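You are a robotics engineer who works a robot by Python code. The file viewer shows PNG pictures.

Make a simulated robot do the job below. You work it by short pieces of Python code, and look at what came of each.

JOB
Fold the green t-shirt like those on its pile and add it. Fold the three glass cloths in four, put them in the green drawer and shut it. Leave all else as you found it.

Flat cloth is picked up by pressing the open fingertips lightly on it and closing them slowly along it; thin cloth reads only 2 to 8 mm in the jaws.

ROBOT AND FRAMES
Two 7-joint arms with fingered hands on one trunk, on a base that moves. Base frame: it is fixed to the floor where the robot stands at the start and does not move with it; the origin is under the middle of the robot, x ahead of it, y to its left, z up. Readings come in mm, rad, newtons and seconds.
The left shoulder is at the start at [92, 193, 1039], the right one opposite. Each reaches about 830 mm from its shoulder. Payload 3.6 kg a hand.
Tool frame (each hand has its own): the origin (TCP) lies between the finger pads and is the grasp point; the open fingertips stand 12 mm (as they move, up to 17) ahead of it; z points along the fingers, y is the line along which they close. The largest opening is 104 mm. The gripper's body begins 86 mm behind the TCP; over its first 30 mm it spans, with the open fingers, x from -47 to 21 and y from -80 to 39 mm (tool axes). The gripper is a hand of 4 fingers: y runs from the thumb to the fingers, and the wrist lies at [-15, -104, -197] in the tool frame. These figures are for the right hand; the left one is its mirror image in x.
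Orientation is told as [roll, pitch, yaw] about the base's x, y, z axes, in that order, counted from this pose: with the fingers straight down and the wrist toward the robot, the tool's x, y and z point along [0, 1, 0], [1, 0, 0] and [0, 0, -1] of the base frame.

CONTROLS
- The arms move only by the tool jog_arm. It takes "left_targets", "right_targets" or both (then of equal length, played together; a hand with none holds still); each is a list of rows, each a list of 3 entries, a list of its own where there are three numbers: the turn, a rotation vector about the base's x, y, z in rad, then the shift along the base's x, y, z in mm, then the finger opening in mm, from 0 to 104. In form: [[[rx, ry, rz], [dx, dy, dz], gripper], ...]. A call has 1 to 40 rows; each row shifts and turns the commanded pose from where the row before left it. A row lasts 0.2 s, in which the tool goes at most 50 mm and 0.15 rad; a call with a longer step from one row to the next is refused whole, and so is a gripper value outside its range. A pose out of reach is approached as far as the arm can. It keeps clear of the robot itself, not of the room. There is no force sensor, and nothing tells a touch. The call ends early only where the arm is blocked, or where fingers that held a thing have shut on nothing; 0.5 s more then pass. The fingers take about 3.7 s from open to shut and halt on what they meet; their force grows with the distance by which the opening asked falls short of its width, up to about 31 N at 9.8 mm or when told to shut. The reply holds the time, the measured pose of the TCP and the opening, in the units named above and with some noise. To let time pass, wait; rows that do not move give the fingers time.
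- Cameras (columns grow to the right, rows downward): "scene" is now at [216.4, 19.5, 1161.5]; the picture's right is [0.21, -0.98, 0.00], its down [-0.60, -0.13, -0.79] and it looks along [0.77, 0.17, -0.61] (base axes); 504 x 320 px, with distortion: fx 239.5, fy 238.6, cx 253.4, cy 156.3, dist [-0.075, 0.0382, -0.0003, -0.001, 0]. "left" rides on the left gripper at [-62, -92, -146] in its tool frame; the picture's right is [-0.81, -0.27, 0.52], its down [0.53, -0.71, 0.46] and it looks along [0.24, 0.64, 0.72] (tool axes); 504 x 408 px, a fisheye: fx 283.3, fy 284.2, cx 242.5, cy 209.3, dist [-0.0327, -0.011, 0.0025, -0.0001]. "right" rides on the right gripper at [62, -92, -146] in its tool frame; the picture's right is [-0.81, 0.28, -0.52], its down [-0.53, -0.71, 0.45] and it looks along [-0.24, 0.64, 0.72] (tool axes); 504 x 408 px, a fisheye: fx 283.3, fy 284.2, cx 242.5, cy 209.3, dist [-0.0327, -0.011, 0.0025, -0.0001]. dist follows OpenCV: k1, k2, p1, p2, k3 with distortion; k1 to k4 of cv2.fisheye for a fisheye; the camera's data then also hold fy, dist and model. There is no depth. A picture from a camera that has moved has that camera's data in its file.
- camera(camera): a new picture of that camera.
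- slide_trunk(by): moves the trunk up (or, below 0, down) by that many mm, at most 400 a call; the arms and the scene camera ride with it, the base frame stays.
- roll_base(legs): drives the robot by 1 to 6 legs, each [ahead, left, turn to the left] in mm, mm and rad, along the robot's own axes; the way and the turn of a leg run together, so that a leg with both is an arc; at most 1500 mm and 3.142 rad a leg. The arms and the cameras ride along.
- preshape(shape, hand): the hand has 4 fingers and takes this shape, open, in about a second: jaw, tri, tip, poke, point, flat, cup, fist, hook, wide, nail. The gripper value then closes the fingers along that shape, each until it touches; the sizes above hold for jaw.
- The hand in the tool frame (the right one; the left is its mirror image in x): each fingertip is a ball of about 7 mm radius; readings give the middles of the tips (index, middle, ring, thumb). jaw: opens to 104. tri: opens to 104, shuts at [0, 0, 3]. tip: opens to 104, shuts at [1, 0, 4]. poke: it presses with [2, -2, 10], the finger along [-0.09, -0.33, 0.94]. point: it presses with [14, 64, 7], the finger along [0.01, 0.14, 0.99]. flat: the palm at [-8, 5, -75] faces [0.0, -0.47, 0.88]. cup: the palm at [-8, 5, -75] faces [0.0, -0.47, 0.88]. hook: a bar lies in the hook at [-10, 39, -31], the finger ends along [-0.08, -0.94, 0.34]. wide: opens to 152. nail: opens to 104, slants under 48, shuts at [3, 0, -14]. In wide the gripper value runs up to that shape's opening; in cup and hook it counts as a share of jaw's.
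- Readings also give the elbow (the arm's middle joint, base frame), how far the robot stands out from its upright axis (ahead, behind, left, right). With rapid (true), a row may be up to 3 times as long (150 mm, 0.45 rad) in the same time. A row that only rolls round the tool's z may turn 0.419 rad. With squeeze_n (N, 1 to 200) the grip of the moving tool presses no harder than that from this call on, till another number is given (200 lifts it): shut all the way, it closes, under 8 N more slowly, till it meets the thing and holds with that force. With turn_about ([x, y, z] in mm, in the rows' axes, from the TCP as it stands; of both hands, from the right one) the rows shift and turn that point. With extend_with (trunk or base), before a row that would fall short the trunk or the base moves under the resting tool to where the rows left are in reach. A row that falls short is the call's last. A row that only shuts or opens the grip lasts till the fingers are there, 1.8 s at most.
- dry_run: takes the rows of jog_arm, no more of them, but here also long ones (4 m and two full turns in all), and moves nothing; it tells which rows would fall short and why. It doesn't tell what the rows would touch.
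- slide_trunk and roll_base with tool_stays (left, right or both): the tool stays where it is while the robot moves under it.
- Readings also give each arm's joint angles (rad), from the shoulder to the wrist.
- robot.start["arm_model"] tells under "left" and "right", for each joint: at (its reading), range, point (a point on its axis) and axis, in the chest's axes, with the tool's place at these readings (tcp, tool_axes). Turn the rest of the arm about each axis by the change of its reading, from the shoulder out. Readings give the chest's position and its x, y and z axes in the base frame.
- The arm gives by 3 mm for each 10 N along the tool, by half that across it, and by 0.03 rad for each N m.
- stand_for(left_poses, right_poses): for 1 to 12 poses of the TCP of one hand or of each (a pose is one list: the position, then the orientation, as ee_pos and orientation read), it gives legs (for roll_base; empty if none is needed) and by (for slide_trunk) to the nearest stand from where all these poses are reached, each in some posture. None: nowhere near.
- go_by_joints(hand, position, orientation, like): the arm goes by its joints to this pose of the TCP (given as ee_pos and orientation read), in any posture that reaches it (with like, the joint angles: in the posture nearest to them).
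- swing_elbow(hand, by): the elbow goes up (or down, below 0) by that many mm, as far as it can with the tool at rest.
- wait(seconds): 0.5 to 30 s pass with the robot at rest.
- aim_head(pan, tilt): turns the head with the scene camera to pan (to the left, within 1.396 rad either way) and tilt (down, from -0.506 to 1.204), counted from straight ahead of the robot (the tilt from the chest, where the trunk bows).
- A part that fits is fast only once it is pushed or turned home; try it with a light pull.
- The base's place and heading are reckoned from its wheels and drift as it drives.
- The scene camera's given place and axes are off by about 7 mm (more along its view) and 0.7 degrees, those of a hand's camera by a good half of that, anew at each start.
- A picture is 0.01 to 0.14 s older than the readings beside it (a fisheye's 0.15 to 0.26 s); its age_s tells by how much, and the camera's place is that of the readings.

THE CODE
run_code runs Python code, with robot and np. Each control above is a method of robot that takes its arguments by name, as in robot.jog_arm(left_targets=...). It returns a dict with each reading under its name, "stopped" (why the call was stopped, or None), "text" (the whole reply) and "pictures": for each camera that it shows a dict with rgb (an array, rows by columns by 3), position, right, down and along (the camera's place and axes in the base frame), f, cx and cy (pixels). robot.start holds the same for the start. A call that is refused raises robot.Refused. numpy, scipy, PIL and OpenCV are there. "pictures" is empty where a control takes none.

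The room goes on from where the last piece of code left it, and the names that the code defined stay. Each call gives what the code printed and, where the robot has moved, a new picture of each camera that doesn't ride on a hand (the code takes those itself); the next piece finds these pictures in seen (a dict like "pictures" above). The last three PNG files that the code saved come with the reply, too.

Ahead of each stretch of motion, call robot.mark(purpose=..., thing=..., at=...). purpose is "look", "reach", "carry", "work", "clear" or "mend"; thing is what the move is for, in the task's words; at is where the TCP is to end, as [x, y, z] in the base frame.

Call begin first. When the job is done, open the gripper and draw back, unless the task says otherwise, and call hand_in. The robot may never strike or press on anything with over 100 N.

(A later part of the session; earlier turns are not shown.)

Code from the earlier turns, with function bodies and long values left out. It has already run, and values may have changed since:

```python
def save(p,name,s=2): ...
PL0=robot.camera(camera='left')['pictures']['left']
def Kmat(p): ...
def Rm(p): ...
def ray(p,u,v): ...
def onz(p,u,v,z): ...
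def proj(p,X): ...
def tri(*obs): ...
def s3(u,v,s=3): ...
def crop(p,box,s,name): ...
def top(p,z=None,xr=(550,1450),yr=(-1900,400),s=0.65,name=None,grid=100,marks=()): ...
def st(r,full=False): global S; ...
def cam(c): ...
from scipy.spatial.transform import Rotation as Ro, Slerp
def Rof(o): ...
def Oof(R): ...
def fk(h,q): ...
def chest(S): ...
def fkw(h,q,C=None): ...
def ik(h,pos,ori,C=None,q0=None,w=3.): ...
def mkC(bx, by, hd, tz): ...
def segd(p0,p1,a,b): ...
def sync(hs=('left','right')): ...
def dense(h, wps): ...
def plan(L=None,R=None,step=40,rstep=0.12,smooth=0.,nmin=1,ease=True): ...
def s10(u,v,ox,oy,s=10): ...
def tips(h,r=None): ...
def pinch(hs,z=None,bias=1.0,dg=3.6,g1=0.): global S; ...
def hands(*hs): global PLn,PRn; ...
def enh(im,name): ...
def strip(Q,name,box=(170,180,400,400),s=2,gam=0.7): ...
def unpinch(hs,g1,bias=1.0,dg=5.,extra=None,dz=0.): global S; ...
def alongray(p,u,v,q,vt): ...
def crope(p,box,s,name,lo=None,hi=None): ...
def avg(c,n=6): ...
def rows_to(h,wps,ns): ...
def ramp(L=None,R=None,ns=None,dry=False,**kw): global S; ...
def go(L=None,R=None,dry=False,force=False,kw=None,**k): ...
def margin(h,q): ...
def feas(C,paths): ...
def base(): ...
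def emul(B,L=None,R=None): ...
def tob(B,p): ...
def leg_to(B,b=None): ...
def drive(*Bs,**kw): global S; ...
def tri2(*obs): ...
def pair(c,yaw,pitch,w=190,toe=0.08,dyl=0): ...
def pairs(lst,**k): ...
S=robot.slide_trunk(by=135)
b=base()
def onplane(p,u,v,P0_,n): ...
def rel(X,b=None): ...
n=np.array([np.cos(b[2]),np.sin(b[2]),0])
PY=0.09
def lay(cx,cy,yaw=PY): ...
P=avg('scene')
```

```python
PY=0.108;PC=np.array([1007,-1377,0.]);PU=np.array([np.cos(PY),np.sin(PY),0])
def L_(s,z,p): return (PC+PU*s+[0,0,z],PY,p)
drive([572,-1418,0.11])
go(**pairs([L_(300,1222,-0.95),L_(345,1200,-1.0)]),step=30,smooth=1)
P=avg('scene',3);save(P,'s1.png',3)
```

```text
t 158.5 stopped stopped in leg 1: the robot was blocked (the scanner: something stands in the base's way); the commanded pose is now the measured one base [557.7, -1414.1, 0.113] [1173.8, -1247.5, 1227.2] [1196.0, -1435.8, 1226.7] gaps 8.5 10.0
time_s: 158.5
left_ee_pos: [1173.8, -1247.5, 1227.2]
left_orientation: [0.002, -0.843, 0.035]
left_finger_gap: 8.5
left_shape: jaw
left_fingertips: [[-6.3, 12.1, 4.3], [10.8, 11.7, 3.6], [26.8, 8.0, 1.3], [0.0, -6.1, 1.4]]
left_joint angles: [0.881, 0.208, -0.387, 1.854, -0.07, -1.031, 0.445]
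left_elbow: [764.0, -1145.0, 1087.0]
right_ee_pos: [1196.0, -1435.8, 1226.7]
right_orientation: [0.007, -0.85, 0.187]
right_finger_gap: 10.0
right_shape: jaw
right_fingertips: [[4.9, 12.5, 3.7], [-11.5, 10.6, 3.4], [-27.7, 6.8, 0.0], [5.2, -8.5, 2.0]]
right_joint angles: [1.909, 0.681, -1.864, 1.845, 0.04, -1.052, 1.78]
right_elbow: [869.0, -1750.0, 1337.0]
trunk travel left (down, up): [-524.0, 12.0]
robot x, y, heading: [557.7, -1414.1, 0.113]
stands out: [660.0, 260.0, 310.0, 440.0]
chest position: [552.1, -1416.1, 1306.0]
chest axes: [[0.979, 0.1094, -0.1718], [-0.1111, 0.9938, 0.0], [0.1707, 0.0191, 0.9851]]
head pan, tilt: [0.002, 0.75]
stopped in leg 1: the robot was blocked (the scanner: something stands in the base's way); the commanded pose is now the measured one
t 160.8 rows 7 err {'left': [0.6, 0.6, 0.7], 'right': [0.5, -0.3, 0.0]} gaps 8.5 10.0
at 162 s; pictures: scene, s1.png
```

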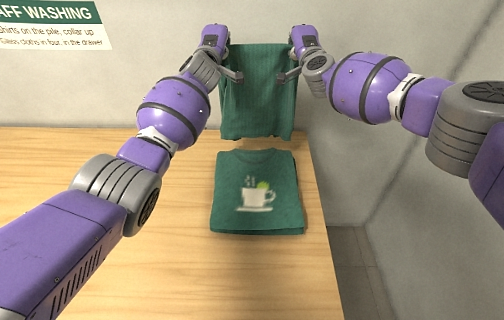

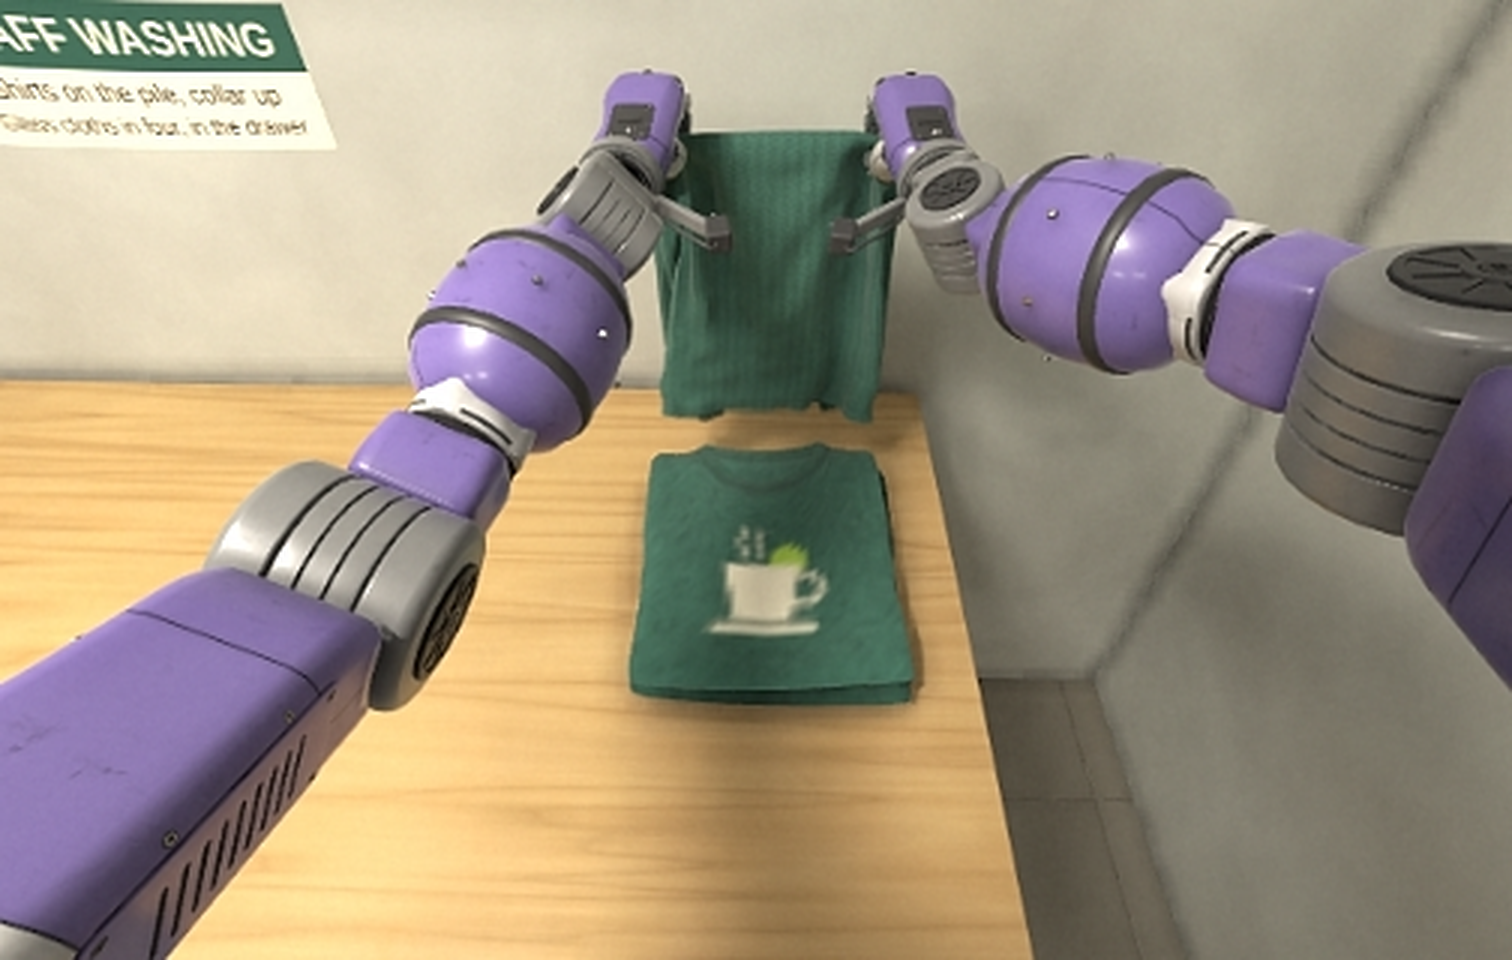

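```python
top(P,name='t0.png',xr=(900,1500),yr=(-1650,-1100),s=1.6,z=832,grid=50)
for s in (330,350,370): print(s,[onplane(P,*s3(u,v),PC+PU*s,PU).round() for u,v in((664,415),(770,410),(873,421))])
print([onz(P,*s3(u,v),832).round() for u,v in((650,457),(873,454),(910,682),(632,680),(706,445),(820,444))])
```

```text
330 [array([ 1321., -1212.,   885.]), array([ 1335., -1338.,   893.]), array([ 1348., -1462.,   877.])]
350 [array([ 1341., -1206.,   869.]), array([ 1355., -1336.,   877.]), array([ 1369., -1464.,   860.])]
370 [array([ 1360., -1200.,   853.]), array([ 1375., -1334.,   861.]), array([ 1389., -1466.,   844.])]
[array([ 1302., -1193.,   832.]), array([ 1338., -1467.,   832.]), array([ 1022., -1502.,   832.]), array([  996., -1246.,   832.]), array([ 1332., -1258.,   832.]), array([ 1350., -1401.,   832.])]
at 162 s; pictures: t0.png
```

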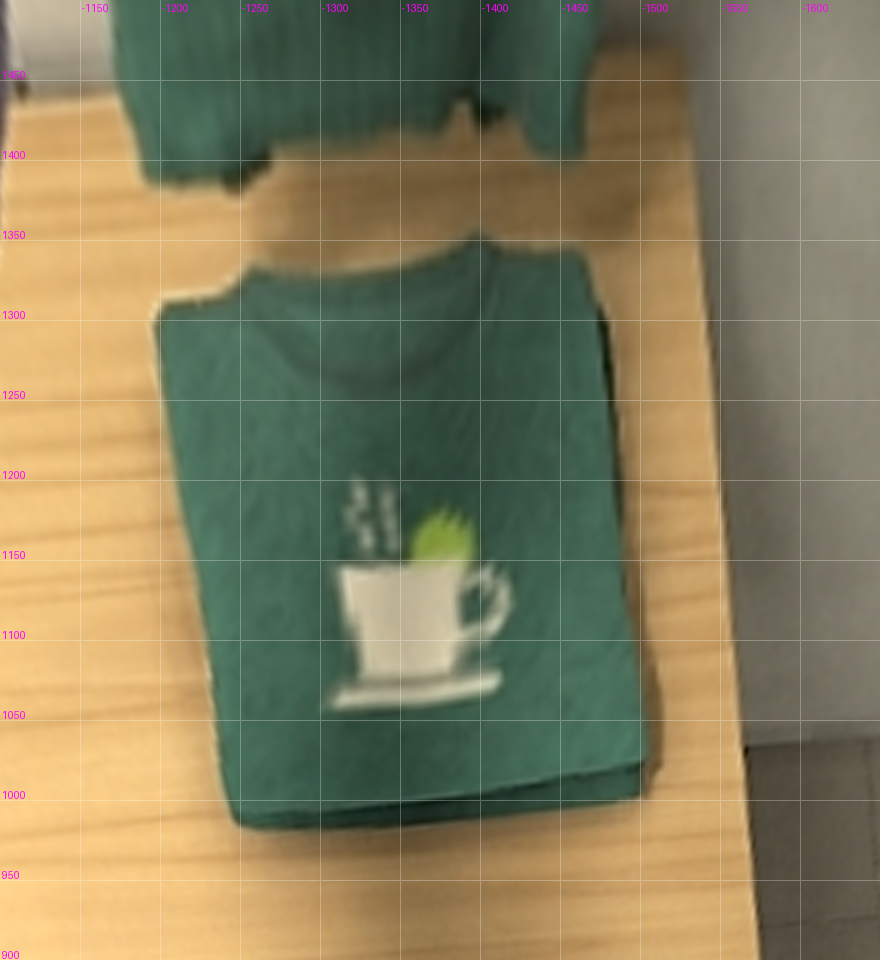

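```python
go(**pairs([L_(332,1178,-1.0),L_(318,1158,-1.0),L_(288,1130,-0.95),L_(203,1045,-0.85),L_(115,957,-0.7)]),step=22,smooth=1)
P=avg('scene',3);save(P,'s1.png',3);hands('left')
```

```text
t 166.3 rows 17 err {'left': [-0.2, -0.0, 0.6], 'right': [-0.4, -0.1, 1.0]} gaps 8.5 10.0
at 167 s; pictures: scene, s1.png, left.png
```

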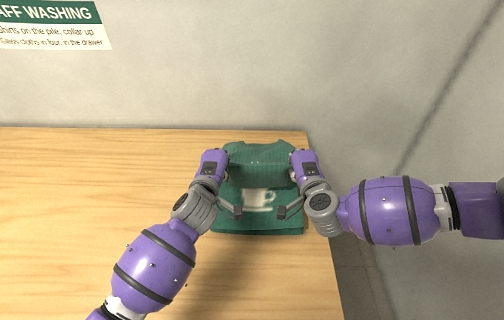

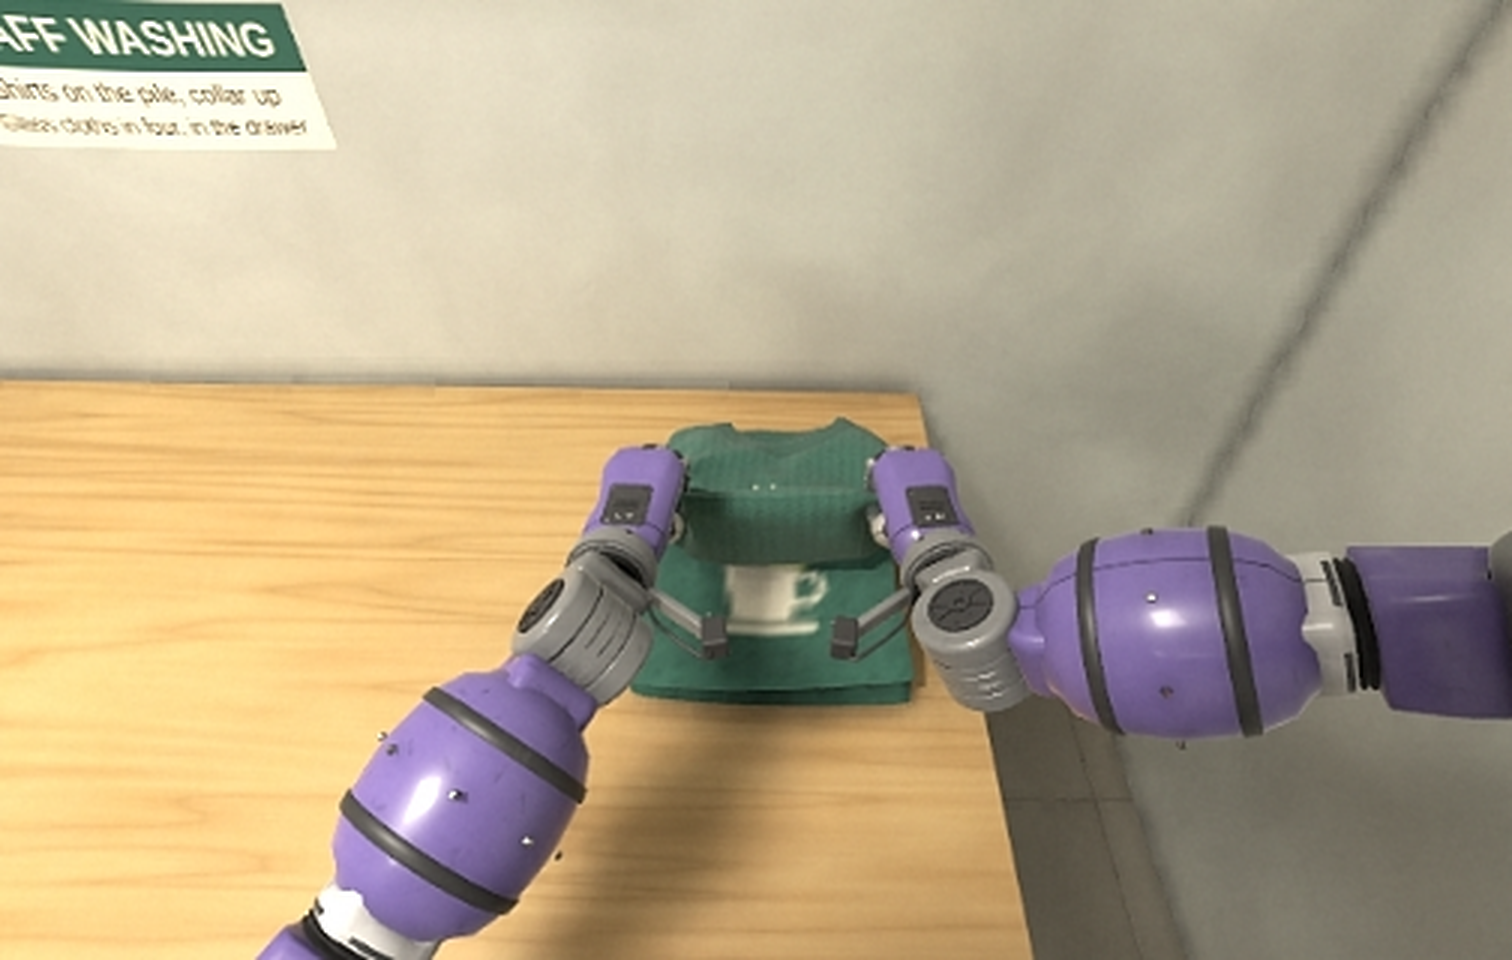

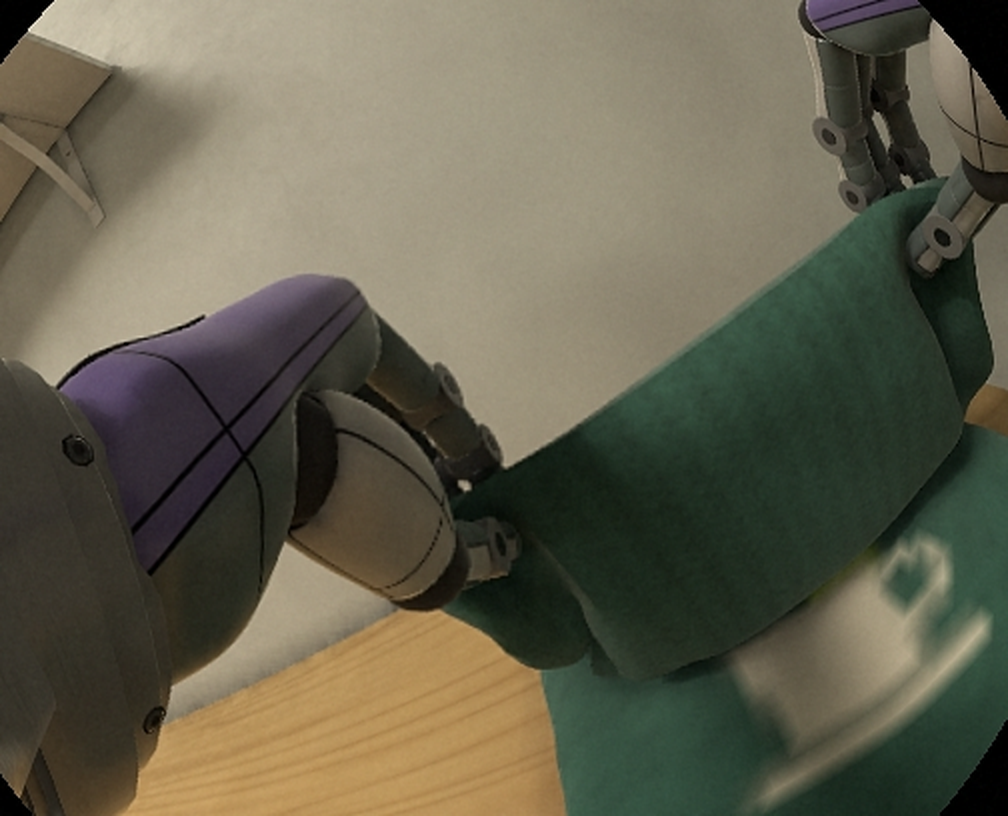

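```python
go(**pairs([L_(55,895,-0.7),L_(15,862,-0.7)]),step=20,smooth=1)
P=avg('scene',4);crop(P,(180,120,340,260),7,'s1.png');top(P,name='t0.png',xr=(900,1500),yr=(-1650,-1100),s=1.6,z=852,grid=50,marks=[(1302,-1193),(1338,-1467),(1022,-1502),(996,-1246),(1332,-1258),(1350,-1401)]);hands('left')
```

```text
t 168.7 rows 8 err {'left': [0.1, 0.2, 0.7], 'right': [0.2, 0.2, 0.8]} gaps 8.5 10.0
at 169 s; pictures: scene, s1.png, t0.png, left.png
```

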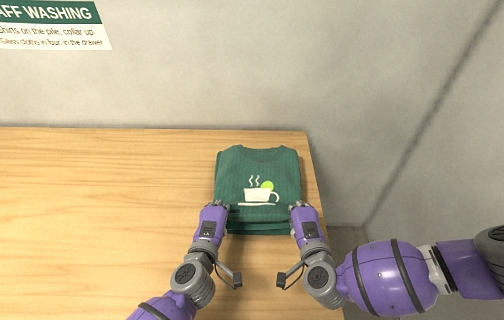

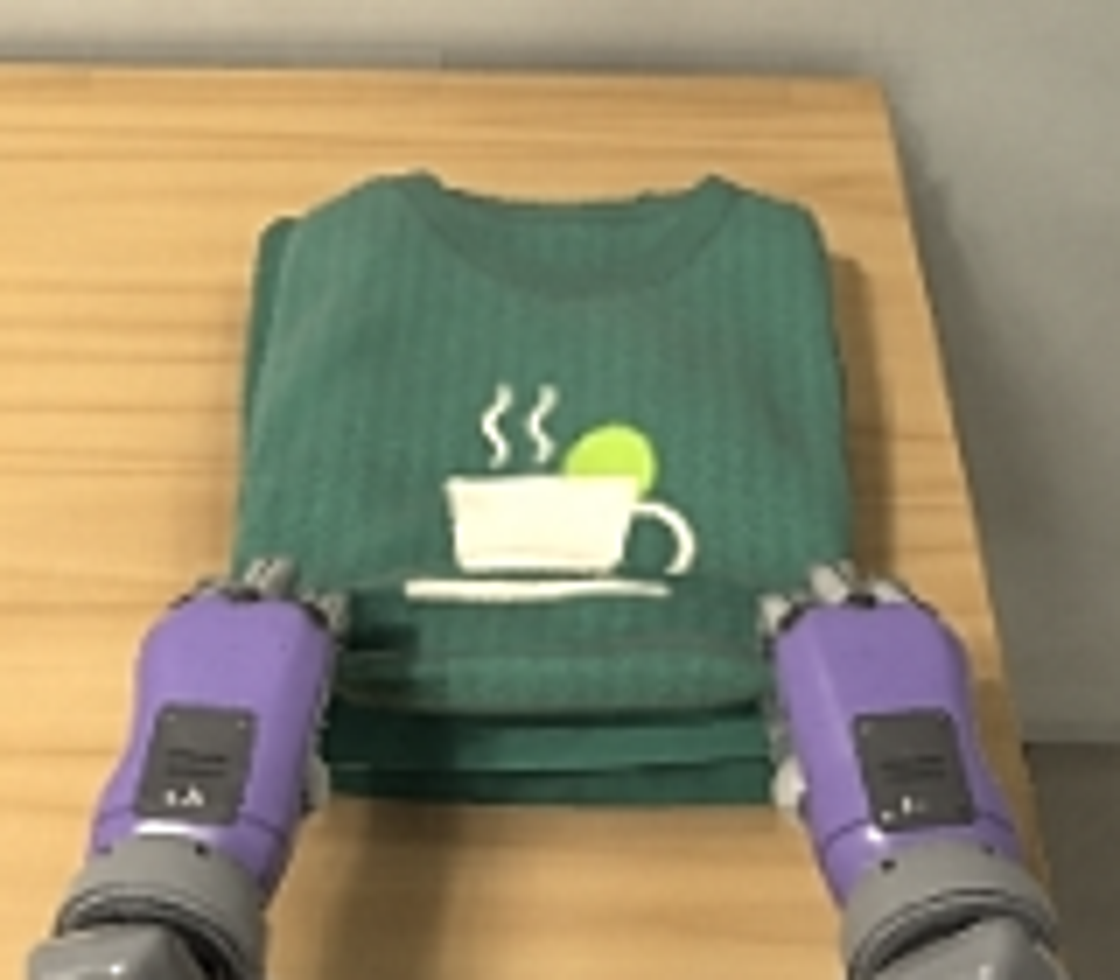

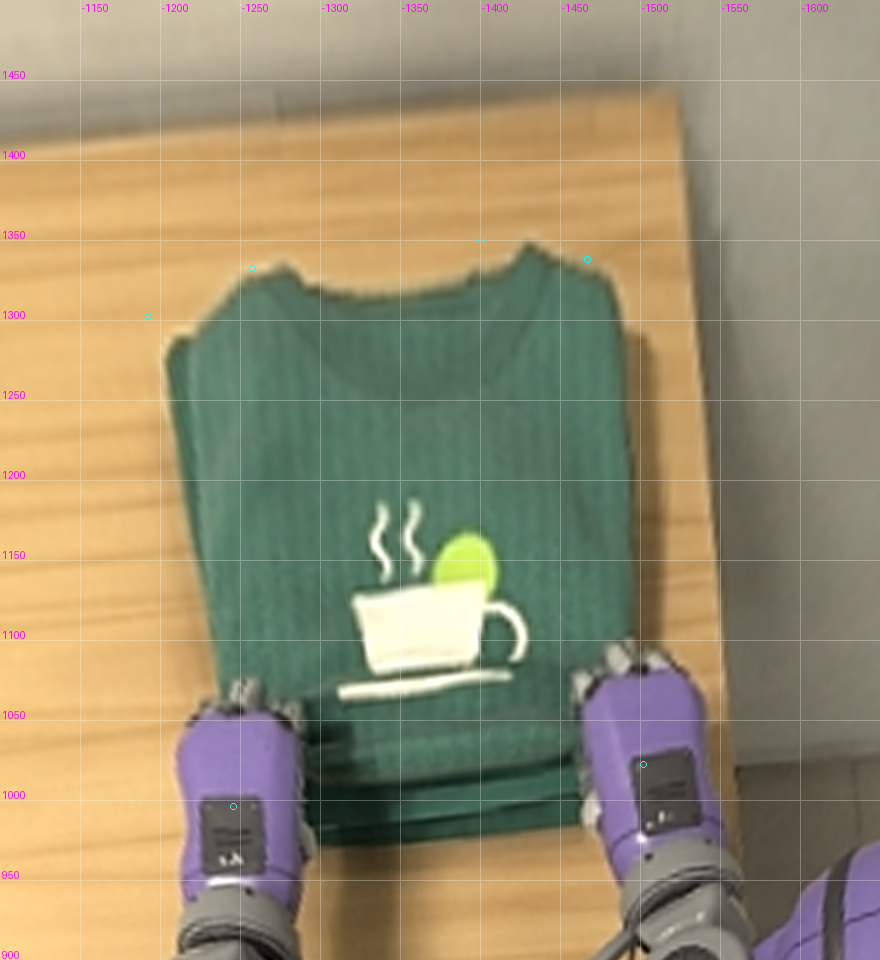

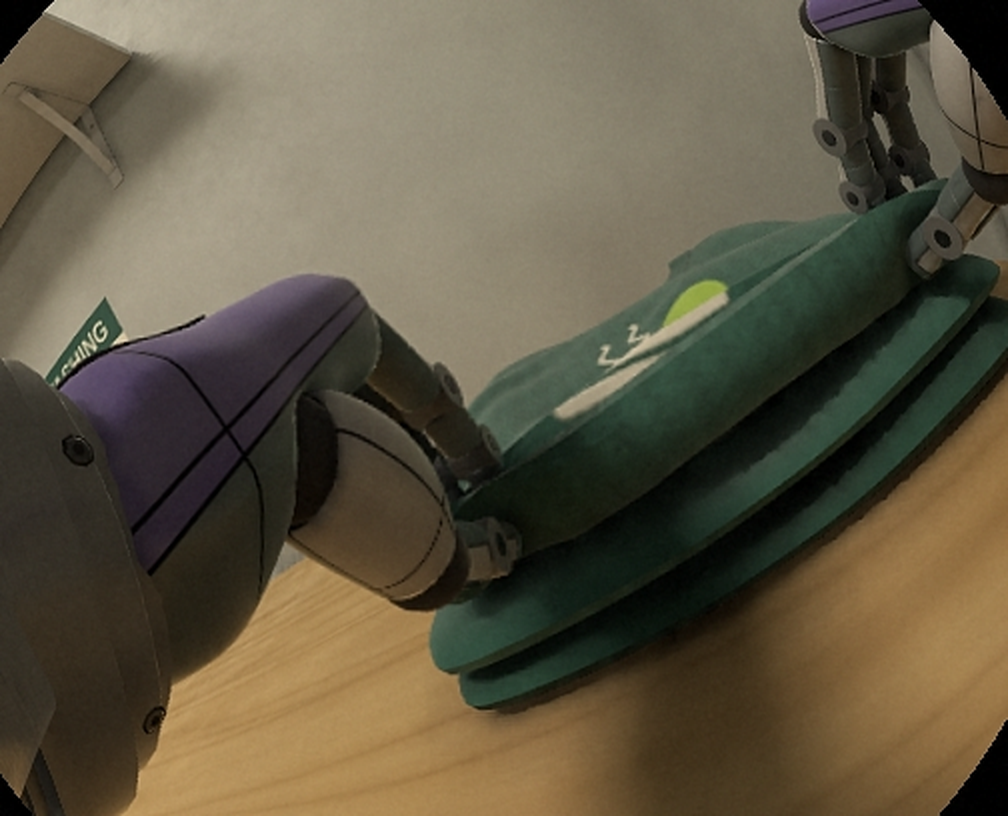

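```python
go(**pairs([L_(0,857,-0.7)]),step=10)
robot.mark(purpose='clear',thing='folded green t-shirt on its pile',at=[900,-1500,930])
def withgap(W,gs): return {k:[(p,o,g) for (p,o),g in zip(v,gs)] for k,v in W.items()}
ramp(**withgap(pairs([L_(-2,861,-0.7),L_(-50,872,-0.7)]),[40,45]),ns=[6,3])
go(**withgap(pairs([L_(-110,930,-0.5)],w=300),[60]))
P=avg('scene',4);crop(P,(180,120,340,260),7,'s1.png');top(P,name='t0.png',xr=(900,1500),yr=(-1650,-1100),s=1.6,z=852,grid=50,marks=[(1302,-1193),(1338,-1467),(1022,-1502),(996,-1246),(1332,-1258),(1350,-1401)]);hands('left')
```

```text
t 169.8 rows 3 err {'left': [0.9, 0.2, 0.8], 'right': [1.0, 0.1, 1.2]} gaps 8.5 9.8
t 173.3 None [('left', 45.8, [947.7, -1287.5, 873.0]), ('right', 43.8, [967.8, -1477.0, 873.4])]
t 175.4 rows 4 err {'left': [0.5, 0.5, 0.9], 'right': [0.4, -0.6, 0.6]} gaps 57.5 58.5
at 175 s; pictures: scene, s1.png, t0.png, left.png
```

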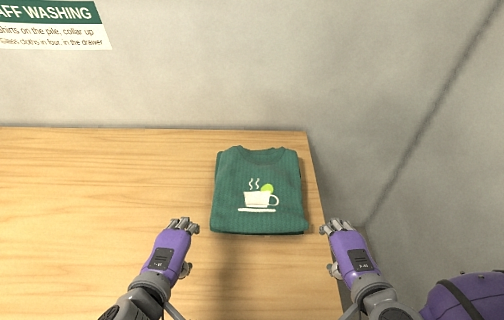

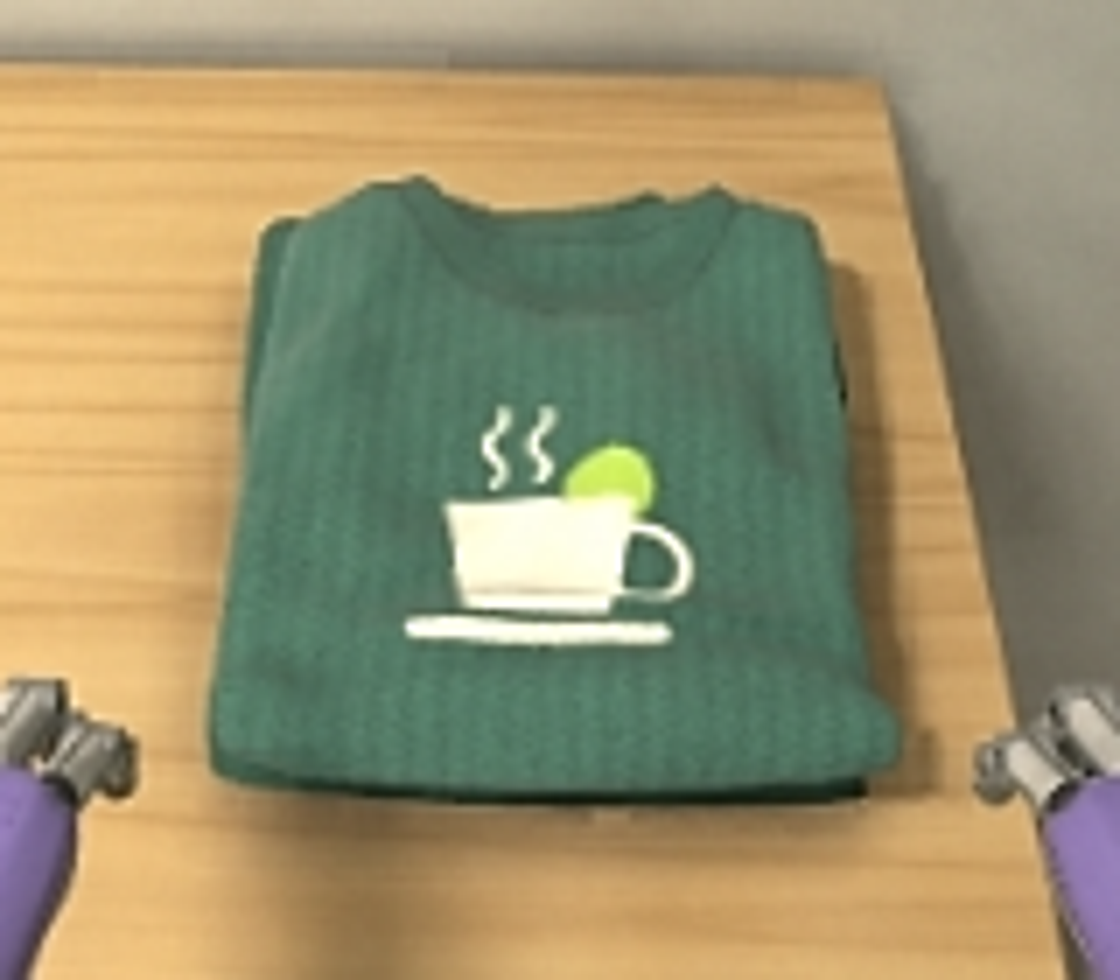

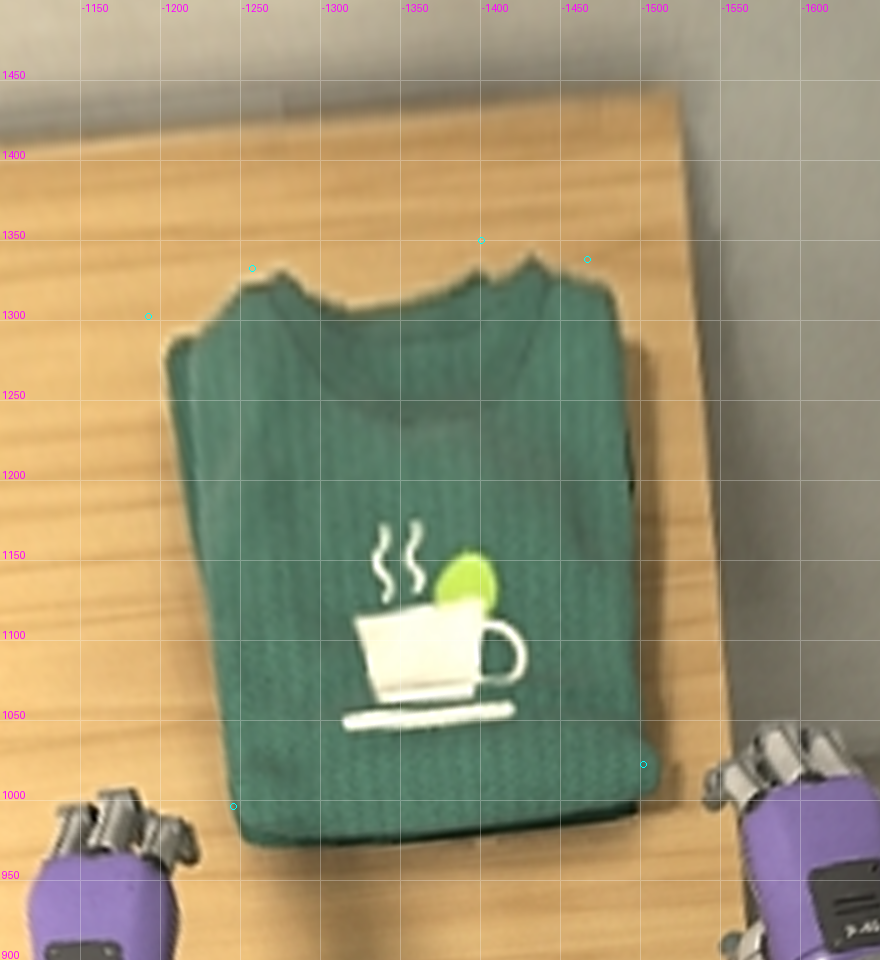

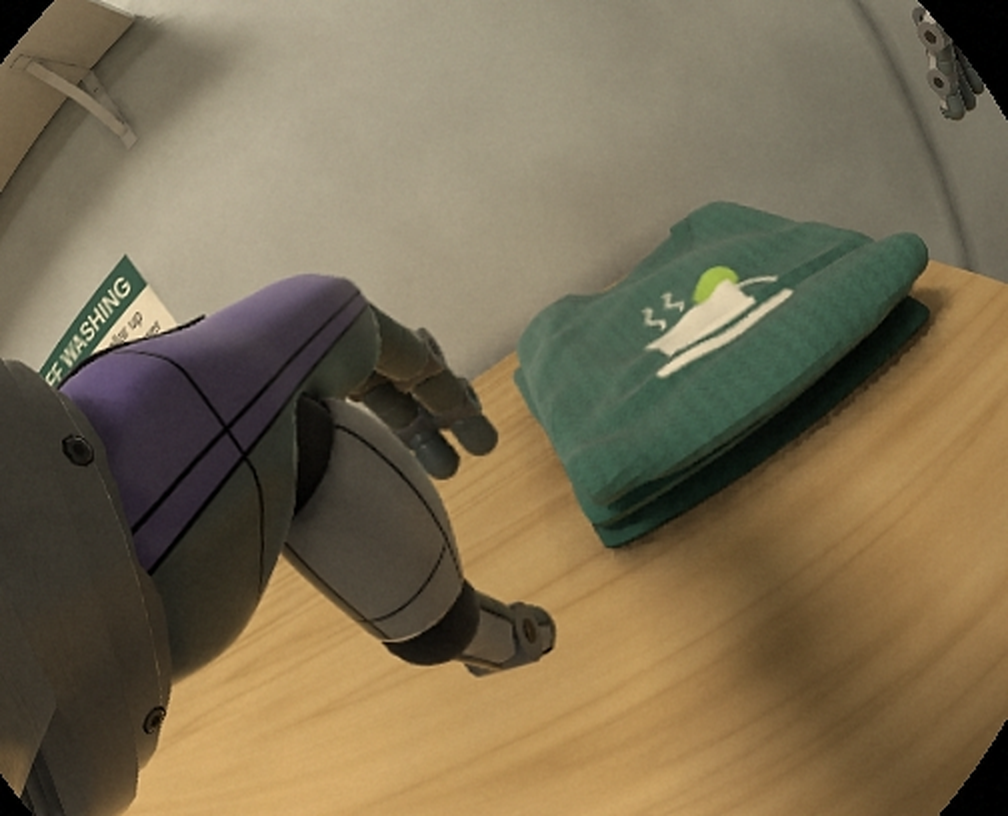

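```python
robot.mark(purpose='reach',thing='glass cloths',at=[700,-300,930])
drive([360,-200,0.08])
robot.aim_head(pan=0.1,tilt=0.85)
P=avg('scene',6);save(P,'s1.png',3);top(P,name='t0.png',xr=(600,1450),yr=(-500,400),s=1.4,z=810,grid=100);st(S)
```

```text
t 186.5 stopped None base [370.4, -208.7, 0.096] [700.9, -37.6, 931.1] [727.1, -337.2, 930.7] gaps 57.5 58.5
t 186.5 stopped None
left [700.9, -37.6, 931.1] [-0.002, -0.501, 0.007] gap 57.5 q [-0.216, 0.602, -0.478, 2.344, -0.541, -0.834, 0.946] elb [279.0, 143.0, 1047.0]
right [727.1, -337.2, 930.7] [-0.002, -0.503, 0.166] gap 58.5 q [1.162, 1.025, -2.108, 2.349, -0.632, -1.41, 1.939] elb [574.0, -637.0, 1189.0]
base [370.4, -208.7, 0.096] out [390.0, 260.0, 430.0, 520.0] chest [367.7, -207.9, 1305.7] [0.9808, 0.0904, -0.1727] trunk [-524.0, 12.0]
at 188 s; pictures: scene, s1.png, t0.png
```

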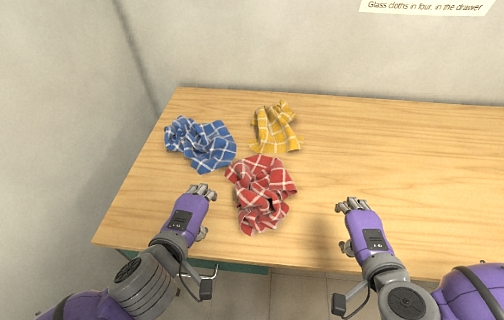

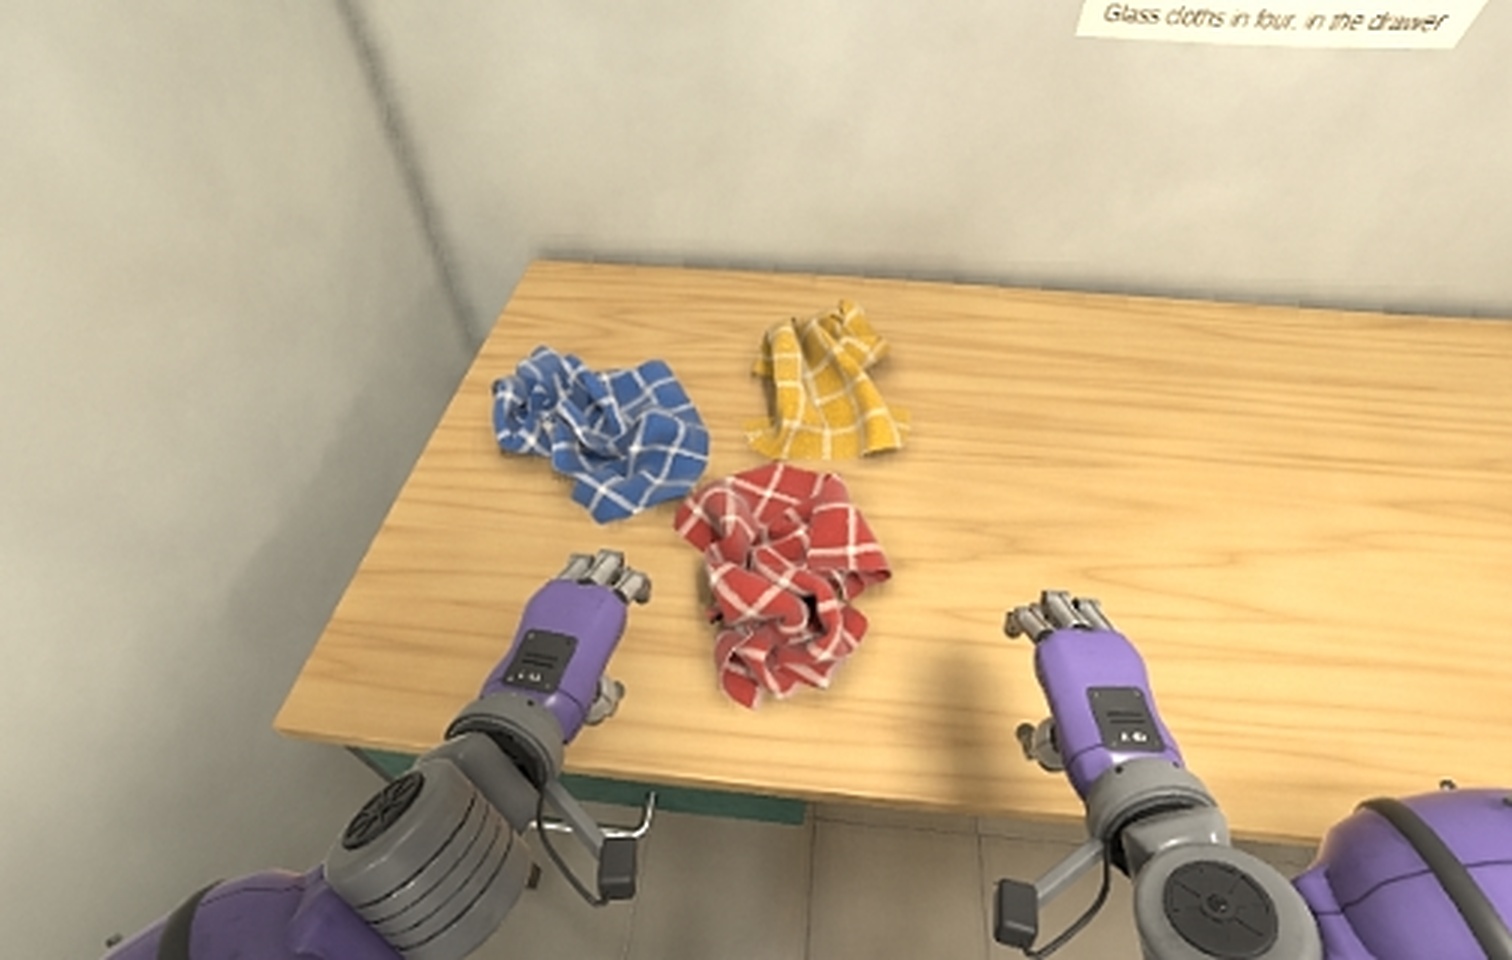

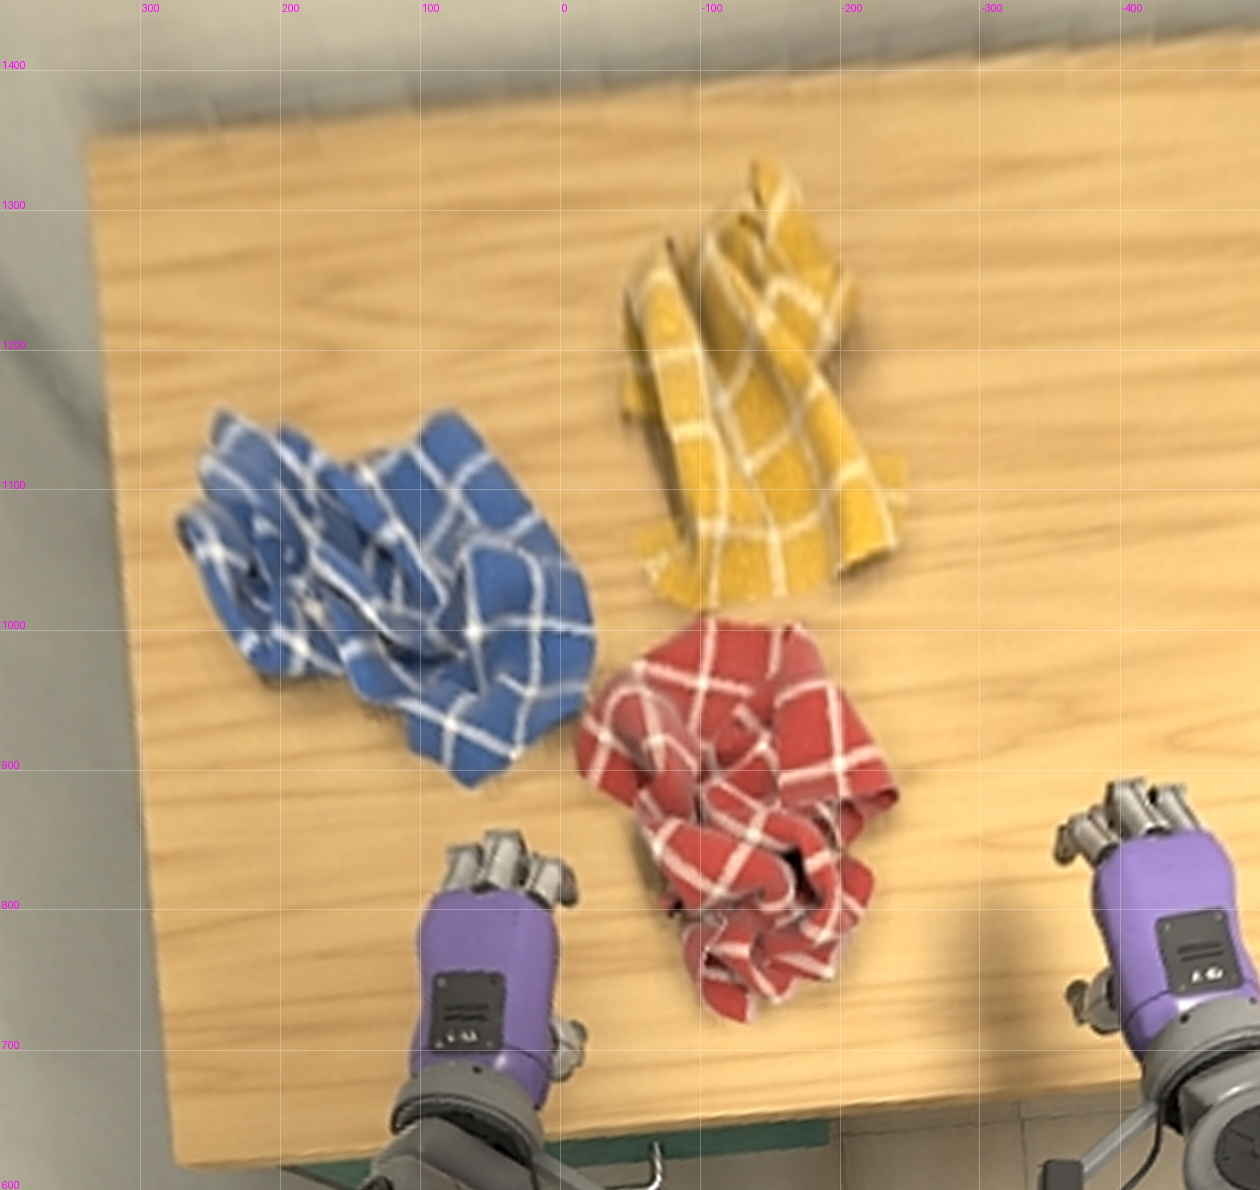

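```python
PS1=P
crop(P,(155,90,315,245),8,'c1.png')
PLn=avg('left',4);PRn=avg('right',6);save(PLn,'left.png',2);save(PRn,'right.png',2)
```

```text
at 188 s; pictures: c1.png, left.png, right.png
```

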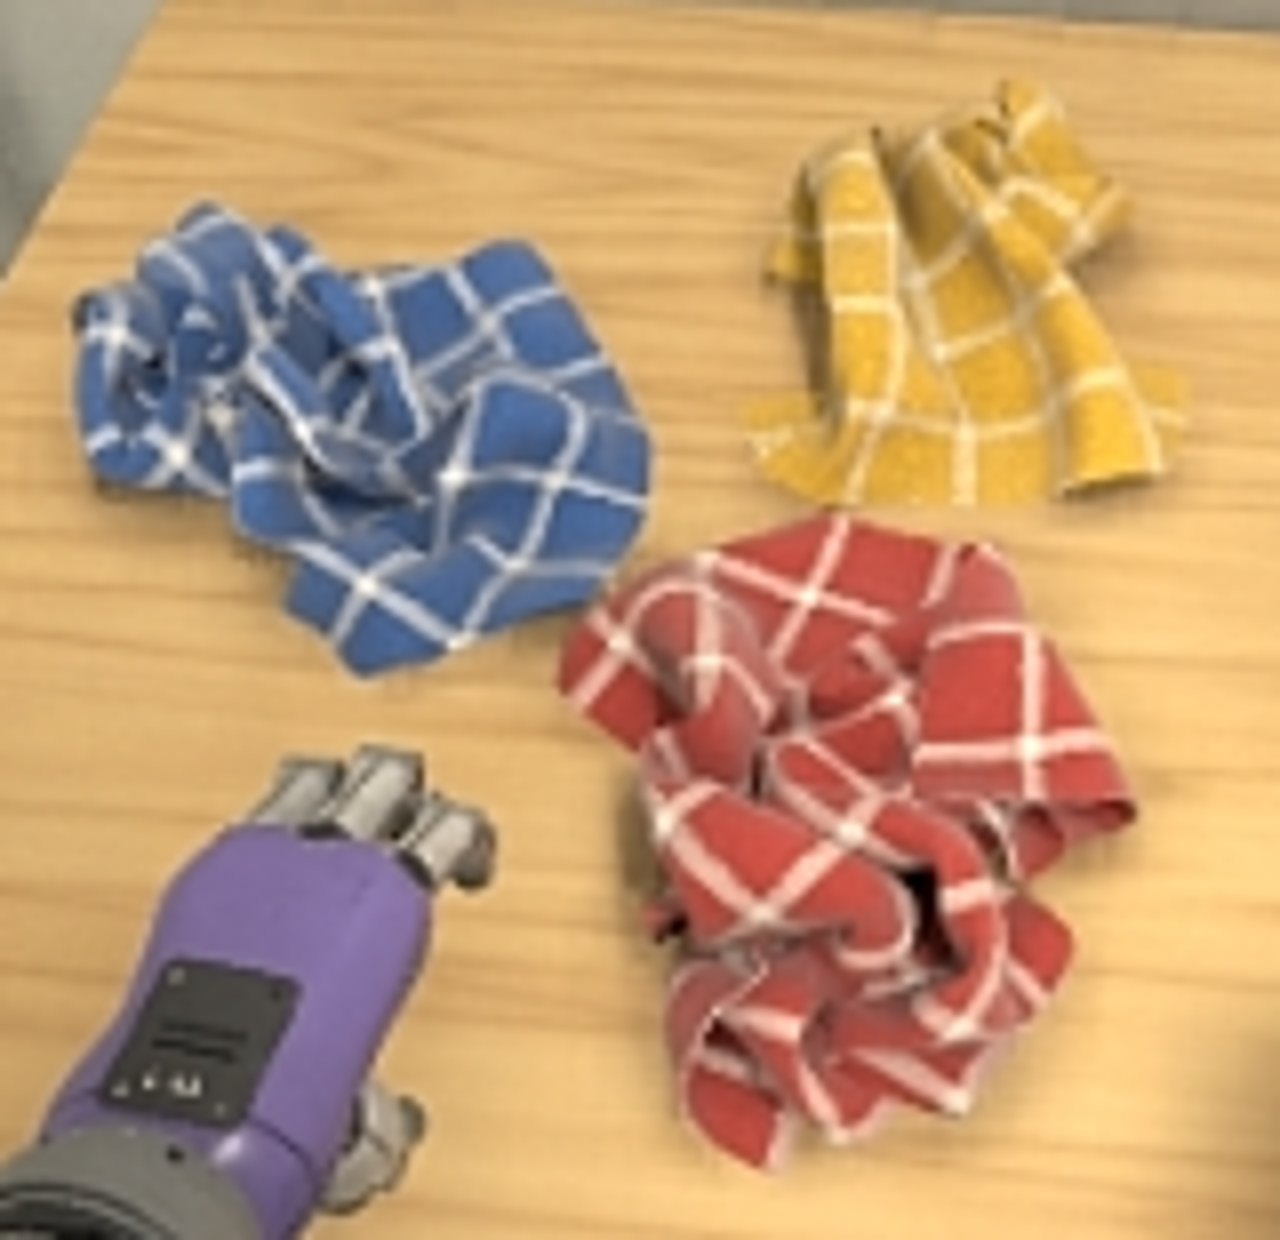

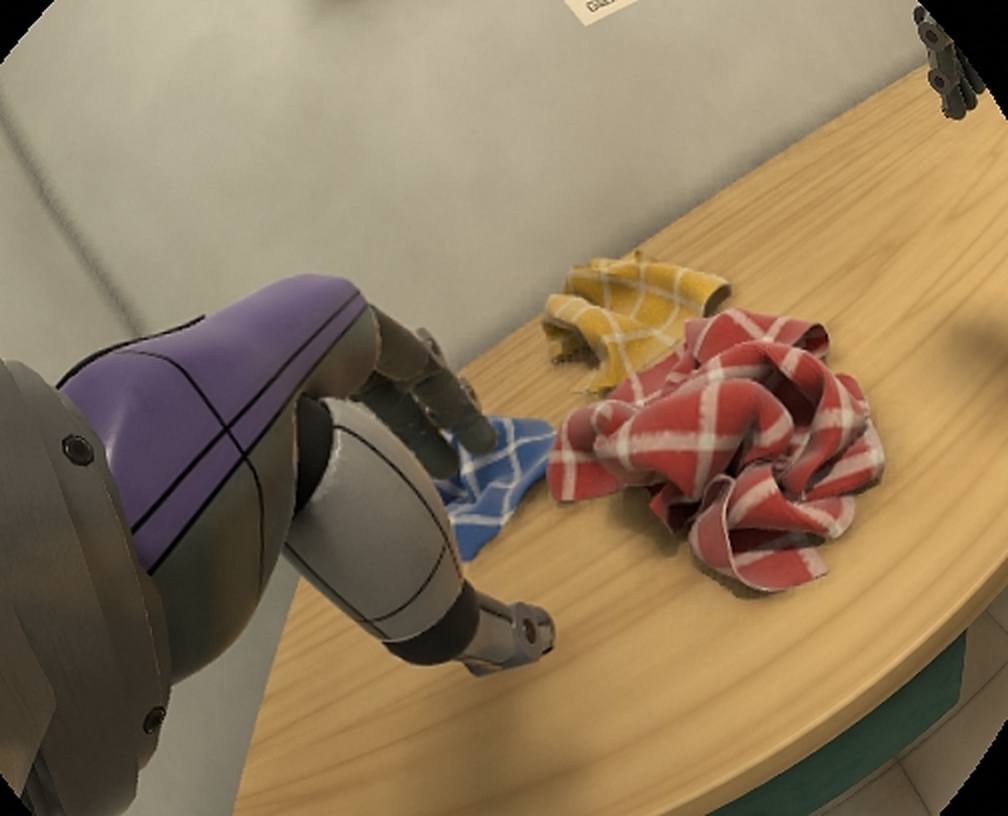

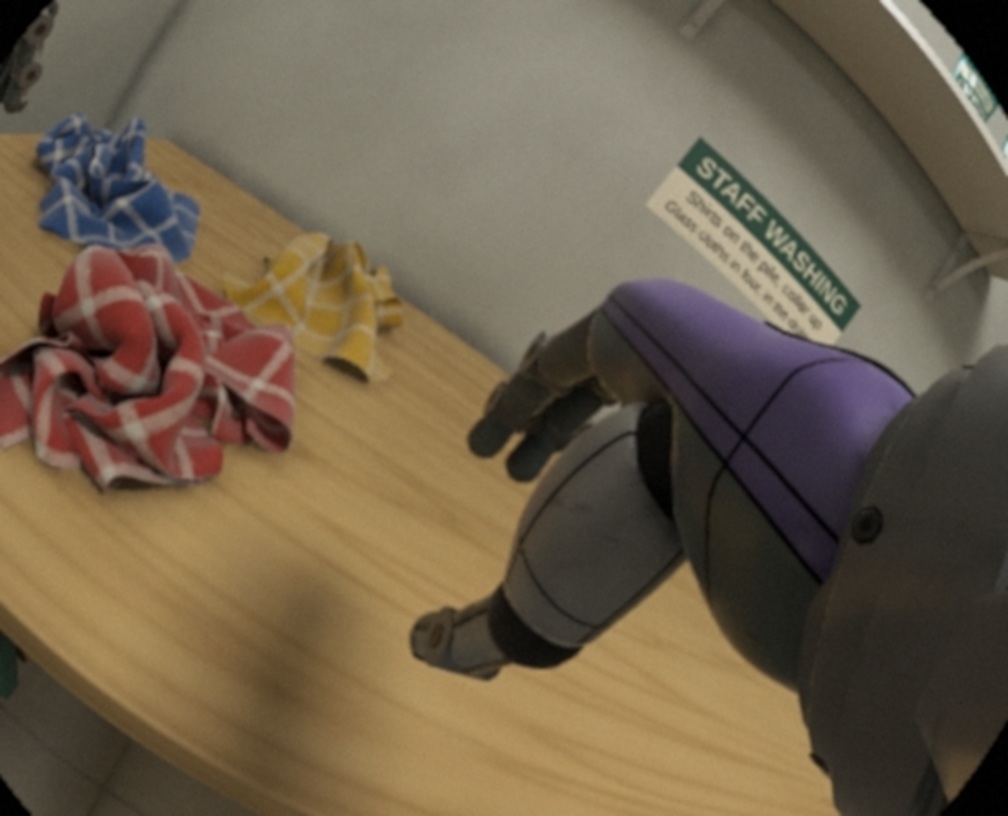

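```python
crop(PLn,(265,145,455,310),7,'c1.png');crop(PRn,(0,115,160,255),7,'c2.png');crop(PL0,(290,0,460,70),8,'c3.png')
```

```text
at 188 s; pictures: c1.png, c2.png, c3.png
```

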